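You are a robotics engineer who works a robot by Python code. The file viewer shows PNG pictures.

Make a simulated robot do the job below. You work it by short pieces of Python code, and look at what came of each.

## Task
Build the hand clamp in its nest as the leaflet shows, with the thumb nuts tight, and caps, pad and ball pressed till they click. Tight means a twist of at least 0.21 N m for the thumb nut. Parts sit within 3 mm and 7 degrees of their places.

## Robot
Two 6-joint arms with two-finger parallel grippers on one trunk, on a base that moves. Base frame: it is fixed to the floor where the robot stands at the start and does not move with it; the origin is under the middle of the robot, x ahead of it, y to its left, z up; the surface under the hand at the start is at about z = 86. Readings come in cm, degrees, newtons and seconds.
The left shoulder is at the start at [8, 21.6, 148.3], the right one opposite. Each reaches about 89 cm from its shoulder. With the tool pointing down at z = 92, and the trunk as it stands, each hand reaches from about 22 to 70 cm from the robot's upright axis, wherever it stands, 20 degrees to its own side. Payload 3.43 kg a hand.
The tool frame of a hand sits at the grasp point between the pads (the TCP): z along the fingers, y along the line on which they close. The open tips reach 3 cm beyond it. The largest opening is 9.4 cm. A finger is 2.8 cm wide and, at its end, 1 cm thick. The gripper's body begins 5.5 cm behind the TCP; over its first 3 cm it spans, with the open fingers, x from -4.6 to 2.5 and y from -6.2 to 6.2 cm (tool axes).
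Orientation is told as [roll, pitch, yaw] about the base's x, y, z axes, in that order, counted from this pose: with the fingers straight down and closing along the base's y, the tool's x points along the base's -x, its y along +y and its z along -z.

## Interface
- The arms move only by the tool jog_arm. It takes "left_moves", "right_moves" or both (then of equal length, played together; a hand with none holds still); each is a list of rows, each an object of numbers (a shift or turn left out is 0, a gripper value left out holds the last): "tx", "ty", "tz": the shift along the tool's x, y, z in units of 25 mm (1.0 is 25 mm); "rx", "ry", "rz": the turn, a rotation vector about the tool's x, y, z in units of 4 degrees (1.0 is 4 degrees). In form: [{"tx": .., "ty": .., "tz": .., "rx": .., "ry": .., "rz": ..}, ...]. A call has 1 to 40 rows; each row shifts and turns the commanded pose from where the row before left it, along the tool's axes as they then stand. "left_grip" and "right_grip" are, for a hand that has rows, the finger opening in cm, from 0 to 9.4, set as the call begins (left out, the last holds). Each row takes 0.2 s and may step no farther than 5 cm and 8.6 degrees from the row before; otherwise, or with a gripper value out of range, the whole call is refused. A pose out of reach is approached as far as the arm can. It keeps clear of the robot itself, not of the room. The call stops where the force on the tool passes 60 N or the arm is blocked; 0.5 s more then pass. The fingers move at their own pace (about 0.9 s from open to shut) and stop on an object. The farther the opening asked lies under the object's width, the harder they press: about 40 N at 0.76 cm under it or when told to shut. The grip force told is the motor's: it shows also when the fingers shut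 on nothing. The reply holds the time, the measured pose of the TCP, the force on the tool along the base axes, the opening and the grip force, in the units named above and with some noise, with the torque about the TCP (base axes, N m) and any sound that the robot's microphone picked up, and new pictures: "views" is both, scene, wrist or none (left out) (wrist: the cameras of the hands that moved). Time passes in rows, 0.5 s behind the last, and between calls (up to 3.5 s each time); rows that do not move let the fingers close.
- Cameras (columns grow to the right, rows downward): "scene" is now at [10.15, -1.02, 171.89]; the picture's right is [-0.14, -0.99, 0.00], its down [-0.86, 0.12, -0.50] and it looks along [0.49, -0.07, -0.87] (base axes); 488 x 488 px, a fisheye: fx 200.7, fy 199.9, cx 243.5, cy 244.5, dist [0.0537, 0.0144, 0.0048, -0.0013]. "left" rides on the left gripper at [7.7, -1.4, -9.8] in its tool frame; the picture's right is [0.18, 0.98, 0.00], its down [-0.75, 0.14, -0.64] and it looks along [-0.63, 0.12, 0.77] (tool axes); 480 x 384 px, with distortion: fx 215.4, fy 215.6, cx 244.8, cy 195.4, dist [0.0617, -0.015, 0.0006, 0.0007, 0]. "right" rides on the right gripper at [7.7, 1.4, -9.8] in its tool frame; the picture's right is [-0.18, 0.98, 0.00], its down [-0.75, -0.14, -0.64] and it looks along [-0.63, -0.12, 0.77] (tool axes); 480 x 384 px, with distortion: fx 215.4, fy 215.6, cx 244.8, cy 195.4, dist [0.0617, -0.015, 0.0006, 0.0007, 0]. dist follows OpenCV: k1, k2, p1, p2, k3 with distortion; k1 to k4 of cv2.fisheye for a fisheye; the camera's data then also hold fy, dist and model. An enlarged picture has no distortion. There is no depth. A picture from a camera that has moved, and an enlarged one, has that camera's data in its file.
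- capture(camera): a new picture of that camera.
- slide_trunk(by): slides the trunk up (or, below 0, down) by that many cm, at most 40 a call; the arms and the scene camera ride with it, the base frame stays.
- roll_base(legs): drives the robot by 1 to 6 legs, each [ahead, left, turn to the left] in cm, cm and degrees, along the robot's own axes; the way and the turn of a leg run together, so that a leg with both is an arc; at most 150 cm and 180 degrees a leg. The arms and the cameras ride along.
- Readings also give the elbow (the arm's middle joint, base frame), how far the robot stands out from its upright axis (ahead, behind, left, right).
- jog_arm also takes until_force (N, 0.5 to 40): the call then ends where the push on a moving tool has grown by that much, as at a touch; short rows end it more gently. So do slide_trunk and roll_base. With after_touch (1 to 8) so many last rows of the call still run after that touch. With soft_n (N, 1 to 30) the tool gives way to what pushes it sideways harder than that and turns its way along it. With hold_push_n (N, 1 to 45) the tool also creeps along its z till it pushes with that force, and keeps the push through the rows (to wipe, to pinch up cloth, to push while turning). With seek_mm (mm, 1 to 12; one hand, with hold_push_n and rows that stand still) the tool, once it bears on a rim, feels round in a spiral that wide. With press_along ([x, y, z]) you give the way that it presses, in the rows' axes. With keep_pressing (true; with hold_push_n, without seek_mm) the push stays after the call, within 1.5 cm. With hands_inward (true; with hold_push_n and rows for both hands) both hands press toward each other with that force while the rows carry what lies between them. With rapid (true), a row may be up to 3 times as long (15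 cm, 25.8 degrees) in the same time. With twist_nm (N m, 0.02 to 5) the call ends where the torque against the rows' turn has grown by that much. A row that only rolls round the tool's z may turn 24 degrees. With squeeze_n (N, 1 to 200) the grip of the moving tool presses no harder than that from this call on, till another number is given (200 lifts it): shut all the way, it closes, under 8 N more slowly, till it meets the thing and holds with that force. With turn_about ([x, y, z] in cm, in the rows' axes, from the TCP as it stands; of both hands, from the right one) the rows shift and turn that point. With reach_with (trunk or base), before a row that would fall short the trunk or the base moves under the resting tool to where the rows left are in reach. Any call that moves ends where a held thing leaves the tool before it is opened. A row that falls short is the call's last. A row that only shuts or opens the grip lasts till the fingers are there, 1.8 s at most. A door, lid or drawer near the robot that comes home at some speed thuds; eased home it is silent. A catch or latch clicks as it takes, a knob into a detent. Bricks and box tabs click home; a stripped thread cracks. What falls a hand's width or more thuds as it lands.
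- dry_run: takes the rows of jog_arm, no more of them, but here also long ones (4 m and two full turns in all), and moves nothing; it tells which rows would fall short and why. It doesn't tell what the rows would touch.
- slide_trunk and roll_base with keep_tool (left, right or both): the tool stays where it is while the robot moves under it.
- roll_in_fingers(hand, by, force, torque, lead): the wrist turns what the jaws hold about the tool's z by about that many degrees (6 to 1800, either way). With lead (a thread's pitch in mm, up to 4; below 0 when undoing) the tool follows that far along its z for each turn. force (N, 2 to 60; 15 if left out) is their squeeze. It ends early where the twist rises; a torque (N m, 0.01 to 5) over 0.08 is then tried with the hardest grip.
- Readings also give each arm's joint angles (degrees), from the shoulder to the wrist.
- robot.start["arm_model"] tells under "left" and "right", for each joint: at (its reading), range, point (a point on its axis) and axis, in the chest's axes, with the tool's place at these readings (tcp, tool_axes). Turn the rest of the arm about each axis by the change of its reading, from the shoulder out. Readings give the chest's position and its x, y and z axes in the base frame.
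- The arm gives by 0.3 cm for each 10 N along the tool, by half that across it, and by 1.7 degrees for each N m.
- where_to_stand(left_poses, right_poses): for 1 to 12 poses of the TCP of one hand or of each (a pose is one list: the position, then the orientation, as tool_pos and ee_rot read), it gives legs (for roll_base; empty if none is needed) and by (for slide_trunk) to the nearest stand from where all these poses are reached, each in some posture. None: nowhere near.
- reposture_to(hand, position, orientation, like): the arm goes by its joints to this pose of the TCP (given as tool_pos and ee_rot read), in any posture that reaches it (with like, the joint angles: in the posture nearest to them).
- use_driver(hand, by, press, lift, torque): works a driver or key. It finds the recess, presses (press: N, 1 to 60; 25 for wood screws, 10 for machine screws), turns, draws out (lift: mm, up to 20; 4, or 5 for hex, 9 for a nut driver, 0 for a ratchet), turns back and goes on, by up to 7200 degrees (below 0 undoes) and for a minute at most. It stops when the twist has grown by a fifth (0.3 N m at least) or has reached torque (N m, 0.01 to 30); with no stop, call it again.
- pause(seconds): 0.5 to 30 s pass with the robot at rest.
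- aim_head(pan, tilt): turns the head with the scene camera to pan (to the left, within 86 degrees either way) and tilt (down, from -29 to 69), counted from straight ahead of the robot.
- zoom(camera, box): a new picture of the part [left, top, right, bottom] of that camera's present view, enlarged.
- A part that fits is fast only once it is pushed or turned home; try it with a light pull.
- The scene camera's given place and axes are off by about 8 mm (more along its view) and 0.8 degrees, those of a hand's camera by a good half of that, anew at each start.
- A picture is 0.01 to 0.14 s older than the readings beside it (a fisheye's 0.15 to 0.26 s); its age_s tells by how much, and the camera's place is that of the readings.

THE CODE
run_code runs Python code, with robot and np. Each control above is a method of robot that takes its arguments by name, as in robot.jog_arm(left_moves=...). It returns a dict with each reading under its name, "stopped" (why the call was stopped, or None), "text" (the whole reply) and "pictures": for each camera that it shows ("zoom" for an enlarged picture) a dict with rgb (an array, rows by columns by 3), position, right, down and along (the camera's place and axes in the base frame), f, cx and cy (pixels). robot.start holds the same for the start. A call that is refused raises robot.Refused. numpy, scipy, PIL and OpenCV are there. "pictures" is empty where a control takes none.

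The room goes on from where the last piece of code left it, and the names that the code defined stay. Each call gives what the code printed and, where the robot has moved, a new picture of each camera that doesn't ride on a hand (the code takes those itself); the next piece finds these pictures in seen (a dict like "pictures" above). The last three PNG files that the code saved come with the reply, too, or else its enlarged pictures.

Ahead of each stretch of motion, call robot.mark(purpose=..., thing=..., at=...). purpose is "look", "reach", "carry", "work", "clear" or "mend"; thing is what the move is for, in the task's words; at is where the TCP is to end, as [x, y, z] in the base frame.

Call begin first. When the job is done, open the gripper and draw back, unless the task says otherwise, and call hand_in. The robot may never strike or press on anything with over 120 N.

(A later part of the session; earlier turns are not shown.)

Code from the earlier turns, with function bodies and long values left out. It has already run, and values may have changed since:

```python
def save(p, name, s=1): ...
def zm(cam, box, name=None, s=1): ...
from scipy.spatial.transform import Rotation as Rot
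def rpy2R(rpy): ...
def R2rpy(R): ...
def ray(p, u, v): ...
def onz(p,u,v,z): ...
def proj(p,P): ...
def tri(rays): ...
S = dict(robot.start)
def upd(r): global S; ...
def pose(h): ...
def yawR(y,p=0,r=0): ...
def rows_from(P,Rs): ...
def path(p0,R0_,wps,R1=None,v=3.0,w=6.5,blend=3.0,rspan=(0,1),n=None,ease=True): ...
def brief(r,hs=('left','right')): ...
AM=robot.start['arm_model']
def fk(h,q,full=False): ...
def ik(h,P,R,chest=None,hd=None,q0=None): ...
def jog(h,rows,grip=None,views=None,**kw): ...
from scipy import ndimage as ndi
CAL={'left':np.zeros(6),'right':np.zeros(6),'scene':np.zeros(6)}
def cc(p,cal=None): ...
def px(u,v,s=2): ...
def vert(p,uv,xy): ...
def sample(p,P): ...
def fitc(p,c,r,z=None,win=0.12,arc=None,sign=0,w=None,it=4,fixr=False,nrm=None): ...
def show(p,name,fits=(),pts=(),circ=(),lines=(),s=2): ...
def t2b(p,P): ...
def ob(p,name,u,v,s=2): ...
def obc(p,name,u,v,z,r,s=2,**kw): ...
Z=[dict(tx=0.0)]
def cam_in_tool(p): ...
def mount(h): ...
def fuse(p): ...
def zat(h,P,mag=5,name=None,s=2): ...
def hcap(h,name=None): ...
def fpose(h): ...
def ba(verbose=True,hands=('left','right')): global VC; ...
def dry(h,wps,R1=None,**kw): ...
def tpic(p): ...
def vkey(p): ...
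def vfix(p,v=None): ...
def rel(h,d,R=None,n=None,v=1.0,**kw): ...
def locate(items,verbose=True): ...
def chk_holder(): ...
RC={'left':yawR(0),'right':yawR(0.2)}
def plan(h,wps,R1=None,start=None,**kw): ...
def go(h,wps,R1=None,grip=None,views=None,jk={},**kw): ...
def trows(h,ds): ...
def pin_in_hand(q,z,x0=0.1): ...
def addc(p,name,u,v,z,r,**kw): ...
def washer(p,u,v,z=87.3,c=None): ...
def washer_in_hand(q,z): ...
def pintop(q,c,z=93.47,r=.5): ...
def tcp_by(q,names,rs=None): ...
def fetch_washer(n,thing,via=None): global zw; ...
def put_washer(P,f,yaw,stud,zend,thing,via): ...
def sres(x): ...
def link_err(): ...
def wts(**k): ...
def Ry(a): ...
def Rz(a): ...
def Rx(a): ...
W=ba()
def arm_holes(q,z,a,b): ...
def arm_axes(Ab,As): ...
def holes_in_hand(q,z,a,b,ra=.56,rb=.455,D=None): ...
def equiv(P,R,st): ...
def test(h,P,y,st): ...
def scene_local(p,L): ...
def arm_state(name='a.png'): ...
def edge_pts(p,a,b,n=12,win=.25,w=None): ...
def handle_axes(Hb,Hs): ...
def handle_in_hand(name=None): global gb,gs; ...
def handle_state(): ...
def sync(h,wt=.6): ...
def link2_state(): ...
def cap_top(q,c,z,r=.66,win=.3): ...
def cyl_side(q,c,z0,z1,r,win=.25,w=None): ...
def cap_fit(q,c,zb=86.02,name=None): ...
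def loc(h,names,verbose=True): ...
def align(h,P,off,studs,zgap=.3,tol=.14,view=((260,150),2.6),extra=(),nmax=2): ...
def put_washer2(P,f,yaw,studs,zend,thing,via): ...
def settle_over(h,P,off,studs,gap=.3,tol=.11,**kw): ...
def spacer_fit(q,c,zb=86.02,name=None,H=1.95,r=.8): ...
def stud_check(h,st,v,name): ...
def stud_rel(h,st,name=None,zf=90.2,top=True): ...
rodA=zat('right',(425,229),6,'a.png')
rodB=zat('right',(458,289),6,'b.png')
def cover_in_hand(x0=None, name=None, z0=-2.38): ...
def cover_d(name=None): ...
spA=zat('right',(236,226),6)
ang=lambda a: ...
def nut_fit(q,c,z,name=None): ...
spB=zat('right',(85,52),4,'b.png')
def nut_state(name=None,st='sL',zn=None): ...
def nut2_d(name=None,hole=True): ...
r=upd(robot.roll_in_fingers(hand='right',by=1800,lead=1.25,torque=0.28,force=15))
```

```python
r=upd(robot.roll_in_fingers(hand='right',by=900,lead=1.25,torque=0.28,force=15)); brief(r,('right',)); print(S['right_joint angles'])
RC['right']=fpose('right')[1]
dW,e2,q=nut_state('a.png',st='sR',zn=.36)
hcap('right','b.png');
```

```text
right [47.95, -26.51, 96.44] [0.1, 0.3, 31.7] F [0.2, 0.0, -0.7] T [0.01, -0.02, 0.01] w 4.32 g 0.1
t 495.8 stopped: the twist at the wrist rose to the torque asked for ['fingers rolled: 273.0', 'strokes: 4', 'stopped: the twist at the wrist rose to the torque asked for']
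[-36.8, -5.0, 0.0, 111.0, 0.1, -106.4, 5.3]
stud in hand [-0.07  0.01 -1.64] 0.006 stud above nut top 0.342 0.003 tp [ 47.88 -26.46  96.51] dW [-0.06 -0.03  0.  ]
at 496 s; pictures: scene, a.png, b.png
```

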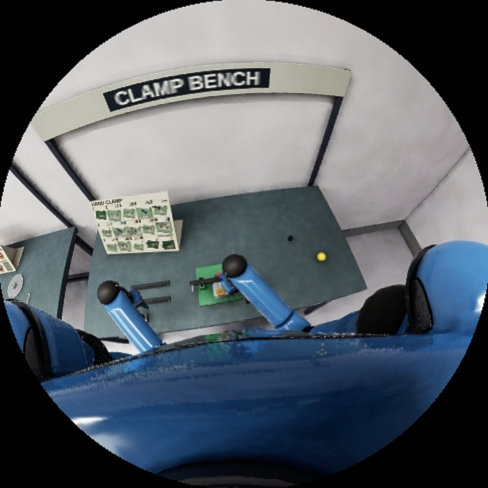

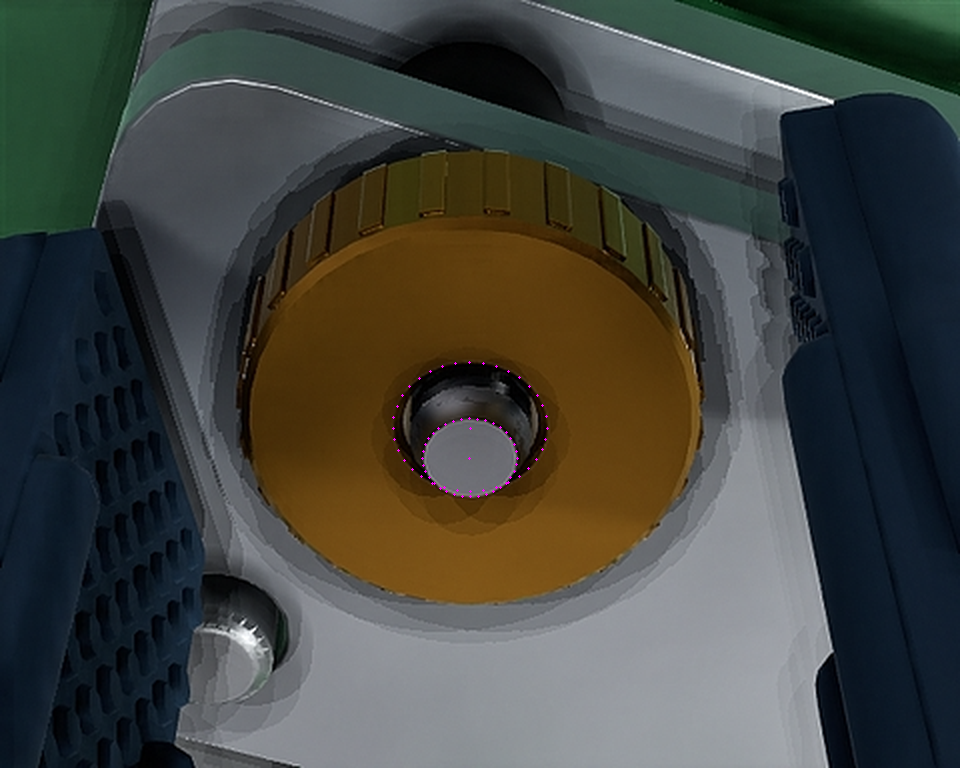

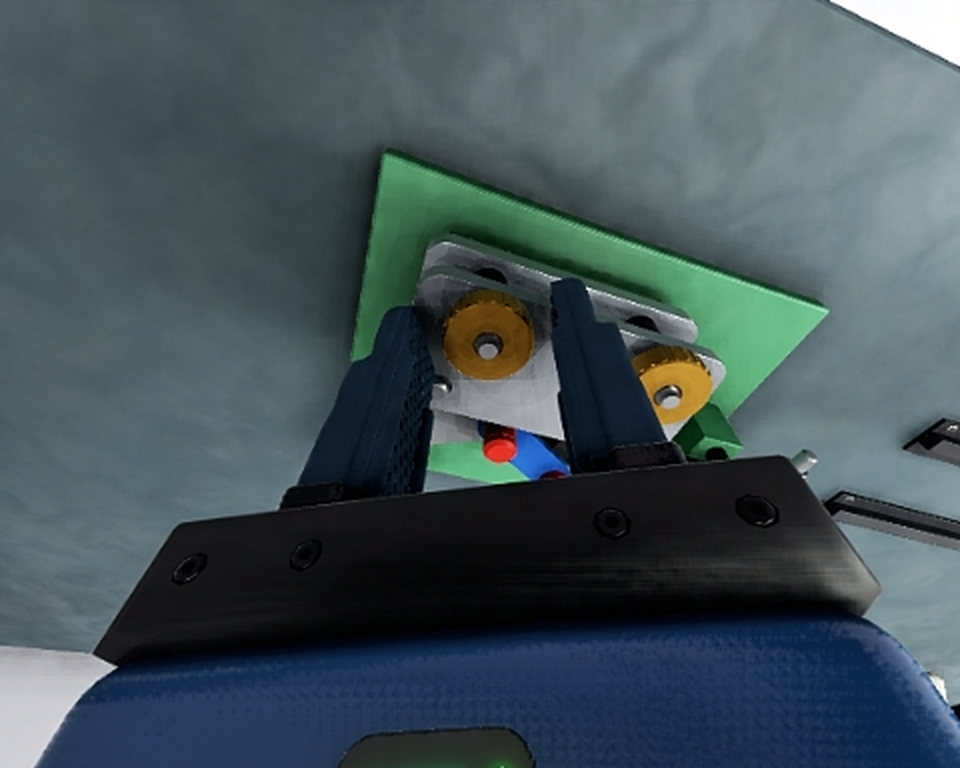

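```python
ps=zat('scene',[52,-10,91],22); show(ps,'a.png',pts=[W['pa1'],W['pa2']])
prd=zat('scene',[65,-27.7,91],22); show(prd,'b.png',pts=[W['pb1'],W['pb2']])
ph=hcap('right'); t=cc(tpic(ph)); wd=S['right_width']
def ony(t,u,v,y):
    a,d=ray(t,*px(u,v)); return a+d*(y-a[1])/d[1]
pz=zat('right',(205,195),4,'c.png'); tz=cc(tpic(pz))
print(AM['right']['range'])
```

```text
[[-107.0, 107.0], [-66.0, 124.0], [0.0, 0.0], [2.0, 147.0], [-164.0, 164.0], [-115.0, 115.0], [-172.0, 172.0]]
at 496 s; pictures: a.png, b.png, c.png
```

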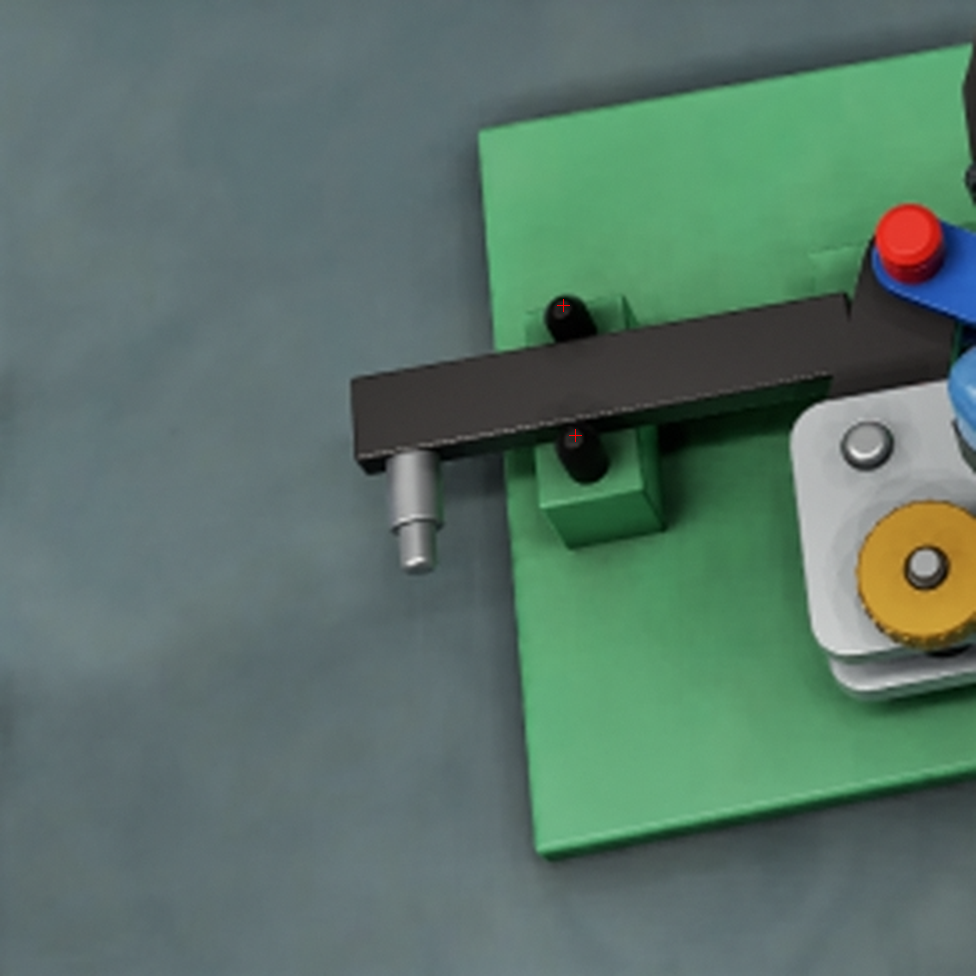

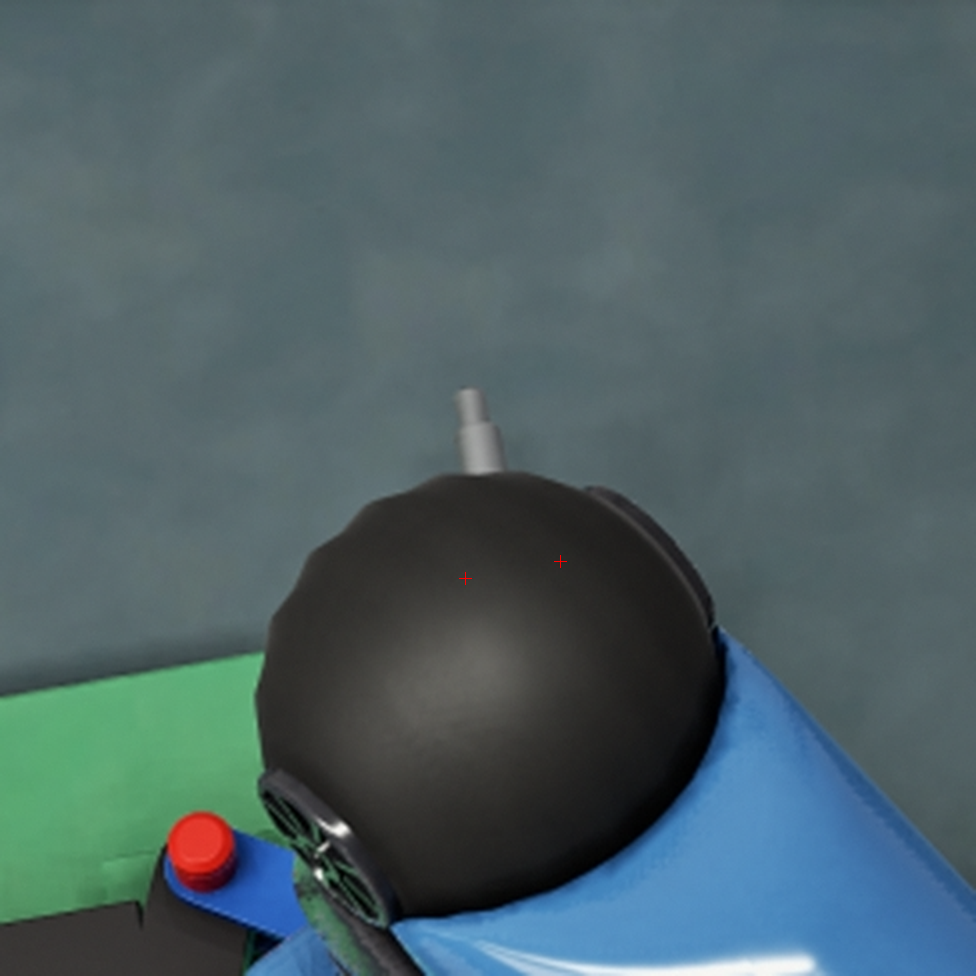

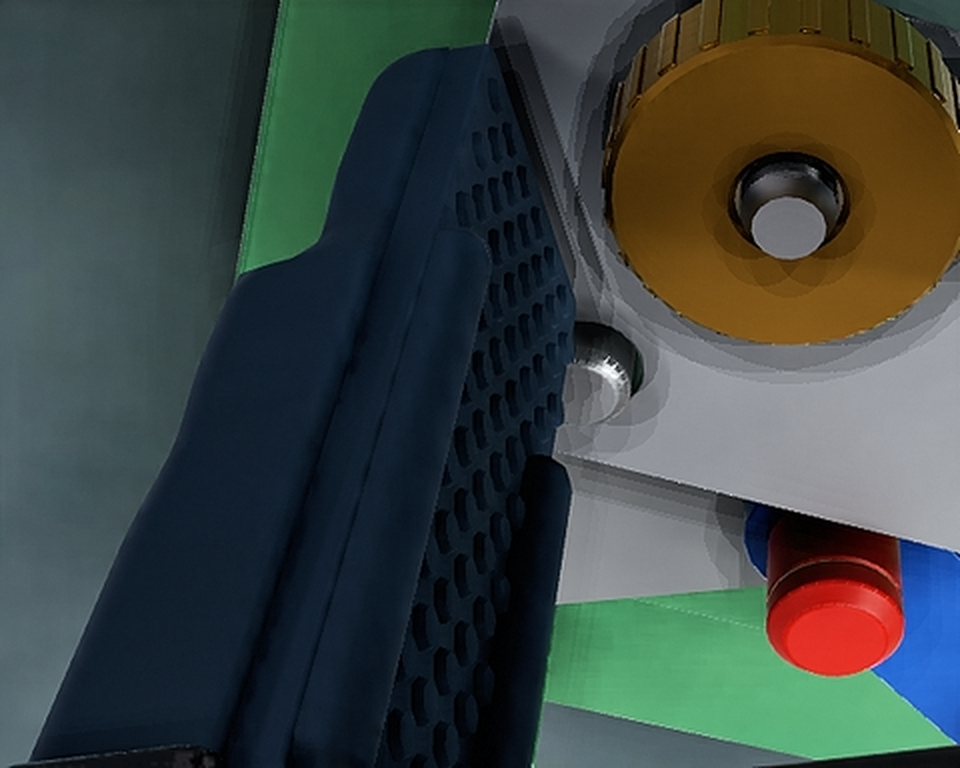

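```python
for uv in [(493,45),(575,285),(445,228),(487,250),(535,457),(570,485)]:
    print(uv,[ony(tz,*uv,y).round(2) for y in (-2.16,-2.3)])
def tri2(L):
    A=np.zeros((3,3)); b=np.zeros(3); rs=[ray(q,*px(*uv)) for q,uv in L]
    for a,d in rs: M=np.eye(3)-np.outer(d,d); A+=M; b+=M@a
    P=np.linalg.solve(A,b); return P.round(2),[round(float(np.linalg.norm(np.cross(P-a,d))),2) for a,d in rs]
qS=scene_local(ps,dict(pa1=(575,437),pa2=(563,306),sL=(927,565)))
qA=cc(spA,CAL['right']+locate([(spA,px(355,222),W['pa1'])],False)); qB=cc(spB,CAL['right']+locate([(spB,px(835,329),W['pa1'])],False))
print('end',tri2([(qS,(418,564)),(qA,(640,377)),(qB,(499,509))]),onz(qS,*px(418,564),91.2),onz(qA,*px(640,377),91.2),onz(qB,*px(499,509),91.2))
print('shoulder',tri2([(qS,(416,516)),(qA,(542,387)),(qB,(461,383))]),onz(qS,*px(416,516),91.2))
print('root',onz(qS,*px(412,455),91.2),onz(qA,*px(385,404),91.2),onz(qB,*px(398,152),91.2))
print('arm edge',onz(qS,*px(357,460),91.8),onz(qS,*px(828,376),91.8),onz(qS,*px(350,380),91.8),onz(qS,*px(843,294),91.8))
print('rod end',tri2([(cc(rodB),(554,391)),(cc(prd),(469,392))]),onz(cc(rodB),*px(554,391),91.2),onz(cc(prd),*px(469,392),91.2))
print('rod shoulder',tri2([(cc(rodB),(797,371)),(cc(rodA),(417,389)),(cc(prd),(476,427))]),onz(cc(rodB),*px(797,371),91.2),onz(cc(rodA),*px(417,389),91.2))
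```

```text
(493, 45) [array([-1.47, -2.16, -2.79]), array([-1.23, -2.3 , -3.27])]
(575, 285) [array([ 1.05, -2.16, -2.9 ]), array([ 1.38, -2.3 , -3.38])]
(445, 228) [array([-1.42, -2.16, -0.26]), array([-1.18, -2.3 , -0.64])]
(487, 250) [array([-0.75, -2.16, -0.94]), array([-0.48, -2.3 , -1.35])]
(535, 457) [array([ 0.83, -2.16, -0.34]), array([ 1.16, -2.3 , -0.73])]
(570, 485) [array([ 1.66, -2.16, -0.9 ]), array([ 2.02, -2.3 , -1.31])]
res [0.   0.02 0.02]
end (array([50.25, -8.42, 91.13]), [0.11, 0.04, 0.08]) [50.32 -8.36 91.2 ] [50.21 -8.52 91.2 ] [50.24 -8.54 91.2 ]
shoulder (array([51.26, -8.44, 91.23]), [0.17, 0.09, 0.09]) [51.42 -8.33 91.2 ]
root [52.85 -8.27 91.2 ] [52.78 -8.45 91.2 ] [52.73 -8.43 91.2 ]
arm edge [52.69 -7.17 91.8 ] [ 53.15 -17.75  91.8 ] [54.59 -7.04 91.8 ] [ 55.06 -18.24  91.8 ]
rod end (array([ 67.52, -27.51,  91.08]), [0.02, 0.02]) [ 67.68 -27.8   91.2 ] [ 67.47 -27.49  91.2 ]
rod shoulder (array([ 66.38, -27.59,  91.21]), [0.1, 0.06, 0.1]) [ 66.45 -27.81  91.2 ] [ 66.29 -27.53  91.2 ]
at 496 s; pictures: none, as the robot has not moved
```

```python
def frame(a,b,al,s):
    a=np.array(a,float); b=np.array(b,float); c,sn=np.cos(np.radians(al)),np.sin(np.radians(al))
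    z=c*a+sn*b; x=s*(sn*a-c*b); return np.stack([x,np.cross(z,x),z],1)
hv=lambda y:np.array([np.cos(np.radians(y)),np.sin(np.radians(y)),0]); DN=np.array([0,0,-1.])
def ikm(P,R,chest=None,seeds=None):
    out=[]
    for q0 in seeds or [[0,10,0,90,j5,j6,j7] for j5,j6 in ((0,-60),(60,-60),(-60,-60),(0,40)) for j7 in (-120,0,120)]:
        q,e,m=ik('right',P,R,chest=chest,q0=q0)
        q[[4,6]]=(q[[4,6]]+180)%360-180
        rg=np.array(AM['right']['range']); m=min(min(q[i]-rg[i,0],rg[i,1]-q[i]) for i in (0,1,3,4,5,6))
        if e<.05 and q[3]>0 and abs(q[0])<120 and not any(np.abs(q-o[0]).max()<2 for o in out): out.append((q,round(m,1)))
    return sorted(out,key=lambda o:-o[1])
aP=hv(2.4); SP=np.array([50.3,-8.38,91.2]); pad=np.r_[np.array(W['pad'])[:2],86.0]
for al in (35,45):
    mo=np.array([1.4,0,3.0])+.12*np.array([np.sin(np.radians(al)),0,np.cos(np.radians(al))])   # pad's mouth in the tool frame
    for ps_ in (-40,-20,0,20,40):
        R=frame(DN,hv(ps_),al,1); print('pick',al,ps_,(pad-R@mo).round(1),ikm(pad-R@mo,R)[:2])
    for be in (-20,0,20,40):
        b=Rot.from_rotvec(aP*be,degrees=True).apply(DN); R=frame(aP,b,al,1); print('place',al,be,b.round(2),(SP-R@mo).round(1),ikm(SP-R@mo,R)[:2])
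```

```text
pick 35 -40 [ 71.7 -56.3  89.4] [(array([  4.3,   8.6,   0. ,  75.8, -23.5, -57.1,  43.8]), np.float64(57.9)), (array([   4.3,    8.6,    0. ,   75.8,  156.5,   57.1, -136.1]), np.float64(7.5))]
pick 35 -20 [ 71.6 -56.5  89.4] [(array([ 10. ,   5.8,   0. ,  79.4,  -7.4, -50.8,  13. ]), np.float64(64.2)), (array([  10. ,    5.8,    0. ,   79.4,  172.6,   50.8, -167. ]), np.float64(-8.6))]
pick 35 0 [ 71.6 -56.7  89.4] [(array([ 16.4,   6.2,   0. ,  78.9,  11.8, -51.8, -20.8]), np.float64(63.2)), (array([  16.4,    6.2,    0. ,   78.9, -168.2,   51.8,  159.2]), np.float64(-4.2))]
pick 35 20 [ 71.6 -56.9  89.4] [(array([ 21.7,   9.7,   0. ,  74.3,  26.3, -59.3, -50.2]), np.float64(55.7)), (array([  21.7,    9.8,    0. ,   74.3, -153.7,   59.3,  129.8]), np.float64(10.3))]
pick 35 40 [ 71.7 -57.   89.4] [(array([ 25.2,  15.9,   0. ,  65.8,  33.8, -69.1, -73.9]), np.float64(45.9)), (array([  25.2,   16. ,    0. ,   65.8, -146.2,   69.1,  106.1]), np.float64(17.8))]
place 35 -20 [ 0.01 -0.34 -0.94] [46.9 -8.3 91.7] [(array([ -79.5,   12.3,    0. ,   64.6,  -57.9,  -83.5, -102.5]), np.float64(27.5)), (array([-79.5,  12.4,   0. ,  64.5, 122.1,  83.5,  77.5]), np.float64(27.5))]
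place 35 0 [ 0.  0. -1.] [46.9 -8.5 91.8] [(array([-78. ,   4.6,   0. ,  75.9, -56.1, -72.9, -90.3]), np.float64(29.0)), (array([-78. ,   4.7,   0. ,  75.9, 123.9,  72.9,  89.7]), np.float64(29.0))]
place 35 20 [-0.01  0.34 -0.94] [46.9 -8.7 91.7] [(array([-76.2,  -1.7,   0. ,  81.8, -57.9, -59.9, -73.8]), np.float64(30.8)), (array([-76.2,  -1.7,   0. ,  81.8, 122.1,  59.9, 106.2]), np.float64(30.8))]
place 35 40 [-0.03  0.64 -0.77] [46.9 -8.9 91.6] [(array([-74.2,  -6.2,   0. ,  82.5, -66.9, -46.2, -50.2]), np.float64(32.8)), (array([-74.3,  -6.2,   0. ,  82.4, 113.1,  46.3, 129.8]), np.float64(32.7))]
pick 45 -40 [ 71.3 -55.9  89.2] [(array([  1.4,   5.2,   0. ,  75.6, -35.9, -48.9,  55. ]), np.float64(66.1)), (array([   1.4,    5.2,    0. ,   75.6,  144. ,   48.9, -124.9]), np.float64(20.0))]
pick 45 -20 [ 71.1 -56.3  89.2] [(array([  9.1,   1.4,   0. ,  80.1, -12.7, -37.7,  17.9]), np.float64(66.9)), (array([   9.1,    1.4,    0. ,   80.1,  167.3,   37.8, -162. ]), np.float64(-3.3))]
pick 45 0 [ 71.  -56.7  89.2] [(array([ 17.8,   1.9,   0. ,  79.5,  19.8, -39.5, -28.3]), np.float64(67.5)), (array([  17.8,    1.9,    0. ,   79.5, -160.2,   39.5,  151.8]), np.float64(3.8))]
pick 45 20 [ 71.1 -57.1  89.2] [(array([ 25. ,   6.7,   0. ,  73.8,  39.1, -52.3, -61.6]), np.float64(62.7)), (array([  25. ,    6.7,    0. ,   73.8, -140.9,   52.3,  118.4]), np.float64(23.1))]
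pick 45 40 [ 71.3 -57.4  89.2] [(array([ 29.1,  14.9,   0. ,  62.7,  46.1, -66.5, -84. ]), np.float64(48.5)), (array([  29.1,   14.9,    0. ,   62.6, -133.9,   66.5,   96. ]), np.float64(30.1))]
place 45 -20 [ 0.01 -0.34 -0.94] [47.1 -8.1 92.3] [(array([ -76.6,   13.7,    0. ,   68.5,  -48.3,  -87.2, -109.3]), np.float64(27.8)), (array([-76.6,  13.8,   0. ,  68.4, 131.7,  87.2,  70.8]), np.float64(27.8))]
place 45 0 [ 0.  0. -1.] [47.1 -8.5 92.3] [(array([ -74.4,    4.5,    0. ,   82.1,  -44.1,  -75.1, -100.4]), np.float64(32.6)), (array([-74.5,   4.5,   0. ,  82.1, 135.9,  75.1,  79.6]), np.float64(28.1))]
place 45 20 [-0.01  0.34 -0.94] [47.1 -8.9 92.3] [(array([-71.6,  -3.4,   0. ,  89.3, -42.5, -58.5, -88.4]), np.float64(35.4)), (array([-71.6,  -3.3,   0. ,  89.3, 137.5,  58.6,  91.6]), np.float64(26.5))]
place 45 40 [-0.03  0.64 -0.77] [47.1 -9.2 92.1] [(array([-68.3,  -9.2,   0. ,  90.1, -47.4, -38.7, -70.3]), np.float64(38.7)), (array([-68.3,  -9.2,   0. ,  90.1, 132.6,  38.8, 109.7]), np.float64(31.4))]
at 496 s; pictures: none, as the robot has not moved
```

```python
aB=-hv(2.6); RE=np.array([67.5,-27.55,91.2]); ball=np.array(W['ball']); ch=np.array([14.4,-24.25,148.25])
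for al in (55,62):
  for dx,dz in ((0,0),(0,-8),(0,-14),(7,0),(7,-8)):
    print('== al',al,'dx',dx,'dz',dz)
    for be in (0,20,35,50,65):
        b=Rot.from_rotvec(-aB*be,degrees=True).apply(DN); R=frame(aB,b,al,-1); o=[]
        for back in (.6,3.4):
            C=RE-aB*back; s=ikm(C-R@[0,0,2.1],R,chest=ch+[dx,0,dz],seeds=[[0,30,0,40,j5,-90,j7] for j5 in (-50,50) for j7 in (-90,90)]); o.append(s[0] if s else None)
        if any(x is not None for x in o): print(be,R[:,2].round(2),[(x[0].round(0).tolist(),float(x[1])) if x else None for x in o])
```

```text
== al 55 dx 0 dz 0
== al 55 dx 0 dz -8
20 [-0.59  0.25 -0.77] [([-12.0, 51.0, 0.0, 24.0, 23.0, -108.0, -176.0], -4.4), None]
== al 55 dx 0 dz -14
0 [-0.57 -0.03 -0.82] [([-18.0, 49.0, 0.0, 41.0, 10.0, -124.0, -162.0], -8.7), None]
20 [-0.59  0.25 -0.77] [([-12.0, 45.0, 0.0, 46.0, 26.0, -123.0, -169.0], -7.7), ([-12.0, 56.0, 0.0, 24.0, 24.0, -113.0, -174.0], -2.4)]
35 [-0.59  0.44 -0.67] [([-8.0, 45.0, 0.0, 44.0, 37.0, -120.0, -176.0], -5.4), ([-8.0, 60.0, 0.0, 12.0, 33.0, -108.0, 174.0], -1.8)]
50 [-0.6   0.6  -0.53] [([-4.0, 46.0, 0.0, 34.0, 47.0, -117.0, 173.0], -2.4), None]
== al 55 dx 7 dz 0
0 [-0.57 -0.03 -0.82] [([-20.0, 39.0, 0.0, 34.0, 10.0, -107.0, -162.0], 8.2), None]
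20 [-0.59  0.25 -0.77] [([-14.0, 35.0, 0.0, 39.0, 24.0, -106.0, -175.0], -3.2), None]
35 [-0.59  0.44 -0.67] [([-9.0, 36.0, 0.0, 32.0, 33.0, -104.0, 173.0], -0.7), None]
== al 55 dx 7 dz -8
0 [-0.57 -0.03 -0.82] [([-20.0, 34.0, 0.0, 59.0, 12.0, -126.0, -158.0], -10.5), ([-19.0, 40.0, 0.0, 48.0, 11.0, -121.0, -161.0], -5.8)]
20 [-0.59  0.25 -0.77] [([-14.0, 30.0, 0.0, 62.0, 27.0, -123.0, -167.0], -7.9), ([-13.0, 36.0, 0.0, 52.0, 26.0, -119.0, -170.0], -4.2)]
35 [-0.59  0.44 -0.67] [([-9.0, 30.0, 0.0, 60.0, 38.0, -120.0, -174.0], -5.5), ([-9.0, 36.0, 0.0, 48.0, 36.0, -117.0, -178.0], -6.1)]
50 [-0.6   0.6  -0.53] [([-5.0, 30.0, 0.0, 52.0, 48.0, -118.0, 175.0], -3.4), ([-5.0, 38.0, 0.0, 39.0, 46.0, -114.0, 170.0], 0.7)]
65 [-0.61  0.72 -0.35] [([-2.0, 34.0, 0.0, 38.0, 56.0, -116.0, 162.0], -1.3), None]
== al 62 dx 0 dz 0
== al 62 dx 0 dz -8
0 [-0.47 -0.02 -0.88] [([-18.0, 44.0, 0.0, 42.0, 8.0, -113.0, -163.0], 1.6), None]
20 [-0.48  0.28 -0.83] [([-12.0, 40.0, 0.0, 47.0, 24.0, -112.0, -172.0], 0.5), ([-11.0, 50.0, 0.0, 28.0, 22.0, -104.0, -176.0], -3.7)]
35 [-0.49  0.48 -0.72] [([-7.0, 40.0, 0.0, 43.0, 35.0, -110.0, -180.0], -8.0), ([-7.0, 56.0, 0.0, 12.0, 33.0, -97.0, 171.0], 1.0)]
50 [-0.5   0.65 -0.57] [([-3.0, 44.0, 0.0, 30.0, 45.0, -106.0, 168.0], 4.5), None]
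== al 62 dx 0 dz -14
0 [-0.47 -0.02 -0.88] [([-18.0, 43.0, 0.0, 55.0, 9.0, -125.0, -161.0], -10.0), ([-18.0, 50.0, 0.0, 42.0, 8.0, -119.0, -163.0], -3.7)]
20 [-0.48  0.28 -0.83] [([-12.0, 40.0, 0.0, 60.0, 26.0, -123.0, -166.0], -7.6), ([-11.0, 46.0, 0.0, 47.0, 25.0, -118.0, -169.0], -2.6)]
35 [-0.49  0.48 -0.72] [([-7.0, 38.0, 0.0, 58.0, 39.0, -120.0, -172.0], -4.7), ([-7.0, 45.0, 0.0, 45.0, 37.0, -115.0, -176.0], -4.1)]
50 [-0.5   0.65 -0.57] [([-3.0, 38.0, 0.0, 51.0, 50.0, -117.0, -180.0], -8.0), ([-3.0, 47.0, 0.0, 35.0, 48.0, -112.0, 174.0], -1.8)]
65 [-0.51  0.78 -0.37] [([-1.0, 41.0, 0.0, 37.0, 59.0, -114.0, 168.0], 0.6), None]
== al 62 dx 7 dz 0
0 [-0.47 -0.02 -0.88] [([-21.0, 31.0, 0.0, 52.0, 9.0, -109.0, -161.0], 6.1), ([-20.0, 38.0, 0.0, 38.0, 8.0, -103.0, -163.0], 9.3)]
20 [-0.48  0.28 -0.83] [([-13.0, 28.0, 0.0, 55.0, 24.0, -107.0, -172.0], -0.1), ([-13.0, 34.0, 0.0, 43.0, 23.0, -102.0, -175.0], -2.7)]
35 [-0.49  0.48 -0.72] [([-8.0, 28.0, 0.0, 50.0, 35.0, -105.0, 178.0], -5.6), ([-8.0, 36.0, 0.0, 36.0, 34.0, -100.0, 174.0], -1.9)]
50 [-0.5   0.65 -0.57] [([-4.0, 31.0, 0.0, 37.0, 45.0, -102.0, 164.0], 8.0), None]
== al 62 dx 7 dz -8
0 [-0.47 -0.02 -0.88] [([-21.0, 29.0, 0.0, 69.0, 10.0, -124.0, -158.0], -9.5), ([-20.0, 34.0, 0.0, 60.0, 9.0, -121.0, -160.0], -6.0)]
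20 [-0.48  0.28 -0.83] [([-13.0, 26.0, 0.0, 72.0, 27.0, -121.0, -165.0], -6.0), ([-13.0, 31.0, 0.0, 64.0, 26.0, -118.0, -167.0], -3.2)]
35 [-0.49  0.48 -0.72] [([-8.0, 24.0, 0.0, 70.0, 39.0, -118.0, -172.0], -3.0), ([-8.0, 30.0, 0.0, 61.0, 38.0, -116.0, -174.0], -2.5)]
50 [-0.5   0.65 -0.57] [([-4.0, 25.0, 0.0, 63.0, 50.0, -116.0, 179.0], -7.2), ([-4.0, 31.0, 0.0, 53.0, 48.0, -113.0, 176.0], -3.9)]
65 [-0.51  0.78 -0.37] [([-1.0, 27.0, 0.0, 51.0, 59.0, -114.0, 168.0], 0.9), ([-1.0, 35.0, 0.0, 38.0, 57.0, -111.0, 162.0], 3.9)]
at 496 s; pictures: none, as the robot has not moved
```

```python
AL=42; sa,ca=np.sin(np.radians(AL)),np.cos(np.radians(AL))
mo=np.array([1.35,0,3.0])+.15*np.array([sa,0,ca])
Rp=frame(DN,hv(0),AL,1); Gp=pad-Rp@mo; print(Gp)
sync('right'); pr=fpose('right')[0]
H=Gp+[-1.6,0,3.0]
wps=[pr+[0,0,3.4],[60,-45,99],H]
print(dry('right',wps,Rp,start=pr,blend=1.2,rspan=(.25,.97)))
robot.mark(purpose='reach',thing='pad',at=list(map(float,Gp)))
go('right',wps,Rp,start=pr,blend=1.2,rspan=(.25,.97),v=3.2)
padA=zat('right',pad+[0,0,1],5); show(padA,'a.png',circ=[(pad,1.1),(pad+[0,0,1.95],1.1)]); hcap('right','b.png'); print(padA['tp'],S['right_joint angles'])
sceneNest=zat('scene',[57,-20,91],7,'c.png')
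```

```text
[ 71.12 -56.66  89.28]
every row is in reach
right [69.45, -56.89, 92.35] [0.0, -42.2, 0.1] F [-0.3, -0.1, 0.1] T [0.0, 0.0, 0.02] w 4.32 g 0.0
t 499.6 stopped: None ["right joints allow a turn about the tool's z of: [190.0, -140.0]"]
[ 69.36 -56.81  92.38] [18.5, -0.5, 0.0, 89.3, 16.2, -49.2, -24.6]
at 500 s; pictures: scene, a.png, b.png, c.png
```

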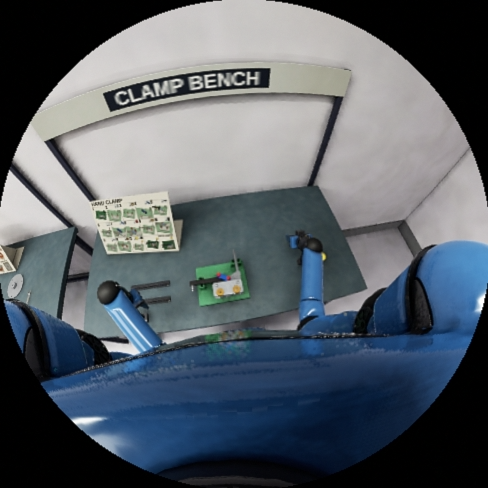

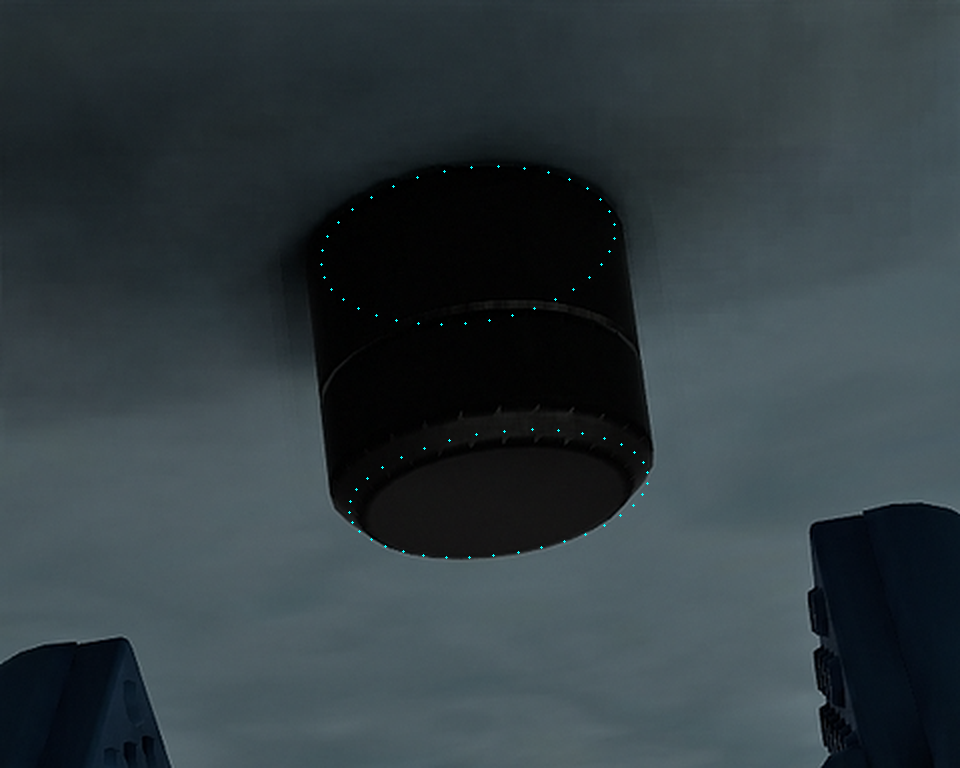

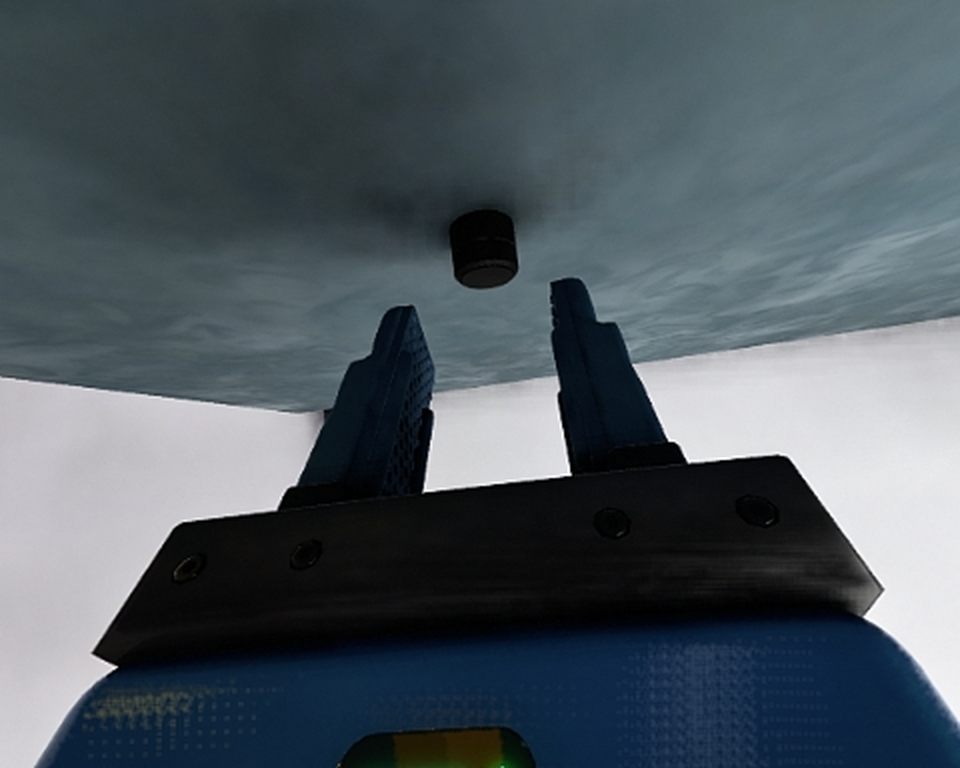

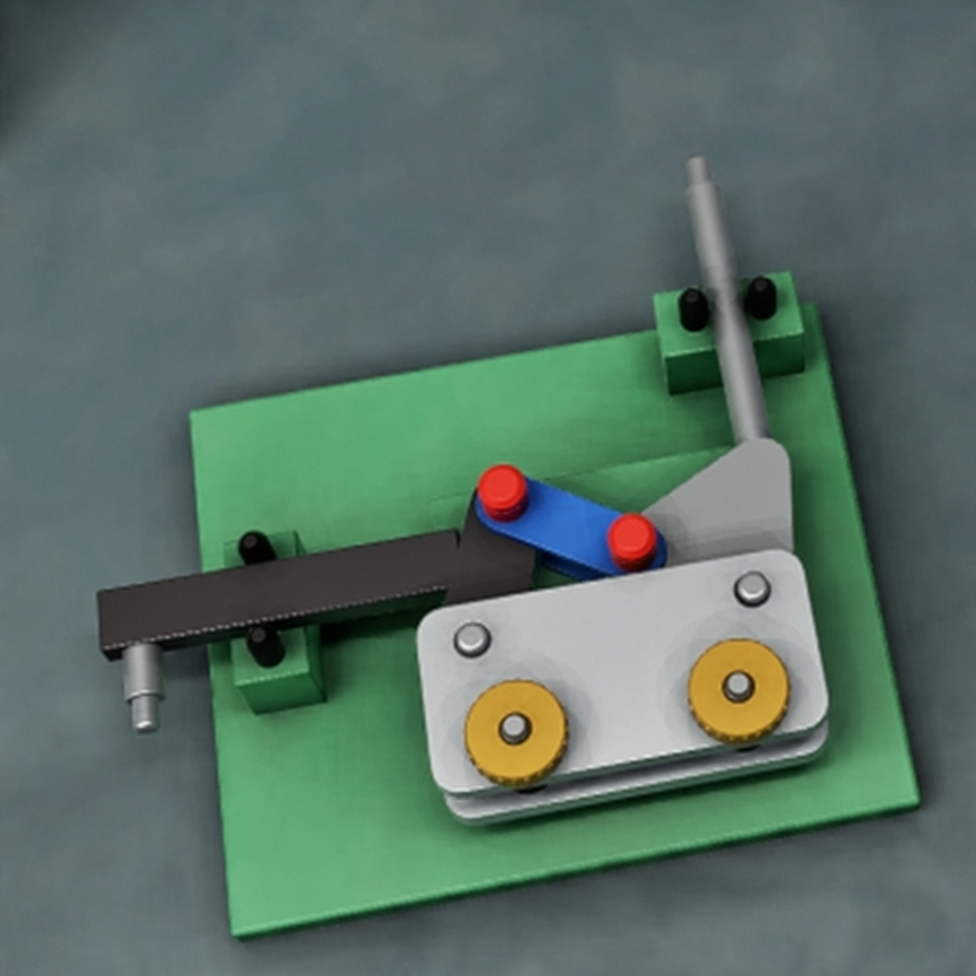

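```python
def sil(q,P0,P1,r,win=.15,n=20,sign=0,w=None):
    """edges of a cylinder's outline between axis points P0,P1; returns the rays' offsets from the axis, both sides"""
    c=cc(q); ax=(P1-P0)/np.linalg.norm(P1-P0); out=[]
    for sg in (1,-1):
        for s in np.linspace(0,1,n):
            A=P0+(P1-P0)*s; v=A-c['position']; v-=ax*(v@ax); D=np.linalg.norm(v); v/=D; e=np.cross(ax,v)*sg
            ss=np.arange(r-win,r+win,.003); I=sample(c,A+np.outer(ss,e)).reshape(len(ss),3)
            G=ndi.gaussian_filter1d(I,3,axis=0,order=1,mode='nearest')
            g=np.linalg.norm(G,axis=1) if sign==0 and w is None else (G@np.array(w if w is not None else [1,1,1.]))*(sign or 1)
            o=ss[g.argmax()]; out.append((sg,s,o*D/np.hypot(D,o),A+o*e))
    return out
o=sil(padA,pad+[0,0,.5],pad+[0,0,1.7],1.2,sign=1)
for sg in (1,-1): a=np.array([(x[1],x[2]) for x in o if x[0]==sg]); print(sg,np.median(a[:,1]).round(3),np.polyfit(a[:,0],a[:,1],1).round(3))
ft=fitc(padA,pad+[0,0,2.0],1.0,win=.2,arc=(-60,60),sign=1); print(ft['c'],ft['r'],ft['rms'])
ft2=fitc(padA,ft['c'],.98,win=.1,arc=(110,250),sign=-1); print(ft2['c'],ft2['r'],ft2['rms'])
fb=fitc(padA,pad+[0,0,.03],1.18,win=.25,arc=(120,240),sign=1,fixr=True); print(fb['c'],fb['r'],fb['rms'])
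im=dict(padA); im['rgb']=np.clip((padA['rgb']/255.)**.5*330,0,255).astype(np.uint8); show(im,'a.png',[ft,ft2,fb]);
```

```text
1 1.158 [0.   1.16]
-1 1.226 [0.01 1.22]
[ 72.12 -56.7   88.  ] 0.9945600227710483 0.002486506395001975
[ 72.11 -56.7   88.  ] 0.9331400088097076 0.00408964108650689
[ 72.04 -56.7   86.03] 1.18 0.007620011639841606
at 500 s; pictures: a.png
```

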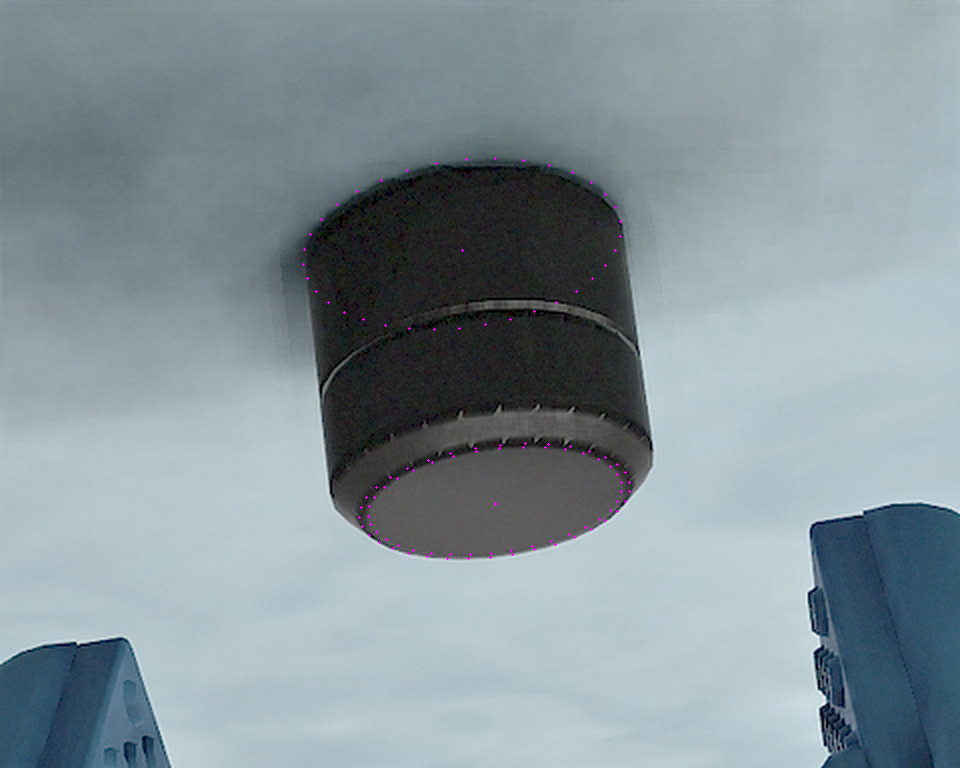

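```python
pad=np.array([72.12,-56.71,86.0]); mo=np.array([1.35,0,3.0])+.2*np.array([sa,0,ca]); Gp=pad-Rp@mo
r=go('right',[Gp+[-.3,0,1.0],Gp],start=padA['tp'],n=6,blend=.8,grip=3.6,jk=dict(until_force=6))
padB=zat('right',pad+[0,0,1],5); print(padB['tp'],Gp,R2rpy(padB['tR']))
def pad_fit(q,c,name=None):
    o=sil(q,c+[0,0,.5],c+[0,0,1.7],1.2,sign=1,win=.2); m={sg:np.median([x[2] for x in o if x[0]==sg]) for sg in (1,-1)}
    ft=fitc(q,c+[0,0,2.0],.995,win=.3,arc=(-60,60),sign=1,fixr=True); print('sides',m,'top',ft['c'],ft['rms'])
    if name: im=dict(q); im['rgb']=np.clip((q['rgb']/255.)**.5*330,0,255).astype(np.uint8); show(im,name,[ft],circ=[(c,1.2),(c+[0,0,1.2],1.2)])
    return ft
ft=pad_fit(padB,pad,'a.png')
```

```text
right [71.31, -56.74, 89.42] [0.0, -42.2, 0.2] F [0.0, 0.9, -0.2] T [0.01, 0.02, -0.04] w 3.59 g 0.1
t 501.8 stopped: None ["right joints allow a turn about the tool's z of: [190.0, -140.0]"]
[ 71.29 -56.68  89.42] [ 71.12 -56.71  89.33] [ -0.08 -42.09   0.23]
sides {1: np.float64(1.2582017659512115), -1: np.float64(1.127829530625205)} top [ 72.23 -56.66  88.  ] 0.012187177531289894
at 502 s; pictures: scene, a.png
```

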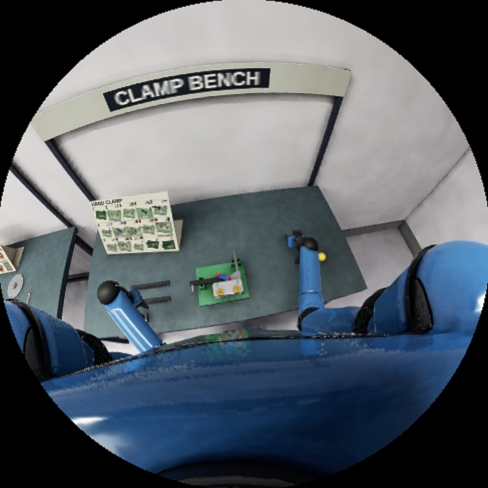

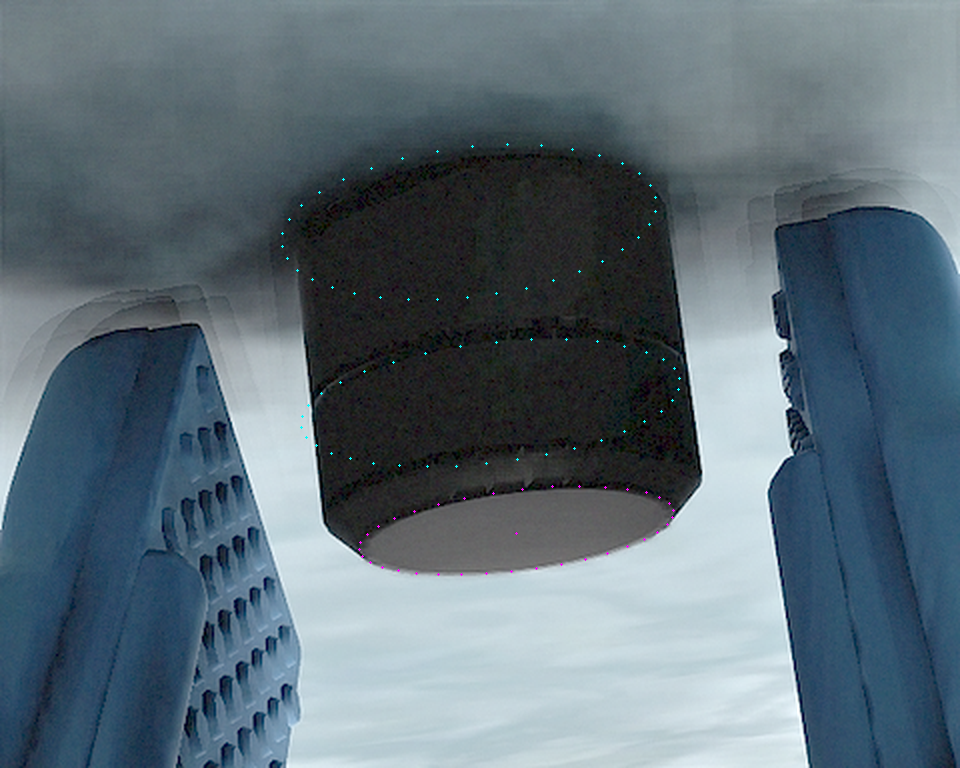

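```python
r=jog('right',Z,grip=0,squeeze_n=45)
padC=zat('right',pad+[0,0,1],5); ft=pad_fit(padC,pad+[.05,.03,0],'a.png'); print(padC['tp'])
# mouth and axis in the tool frame
ms=[q_['tR'].T@(np.array([72.16,-56.68,86.0])-q_['tp']) for q_ in (padB,padC)]; print(ms)
aT=padC['tR'].T@DN; print(aT,np.degrees(np.arctan2(aT[0],aT[2])))
```

```text
right [71.33, -56.74, 89.39] [0.0, -42.2, 0.2] F [0.3, 0.6, -0.1] T [-0.01, 0.02, 0.03] w 2.24 g 40.1
t 502.6 stopped: None ["right joints allow a turn about the tool's z of: [190.0, -140.0]"]
sides {1: np.float64(1.169368302281911), -1: np.float64(1.3350942067060707)} top [ 72.31 -56.64  88.  ] 0.023088863952691996
[ 71.31 -56.68  89.39]
[array([1.64, 0.01, 3.13]), array([1.64, 0.01, 3.09])]
[0.67 0.   0.74] 42.077648087600835
at 503 s; pictures: scene, a.png
```

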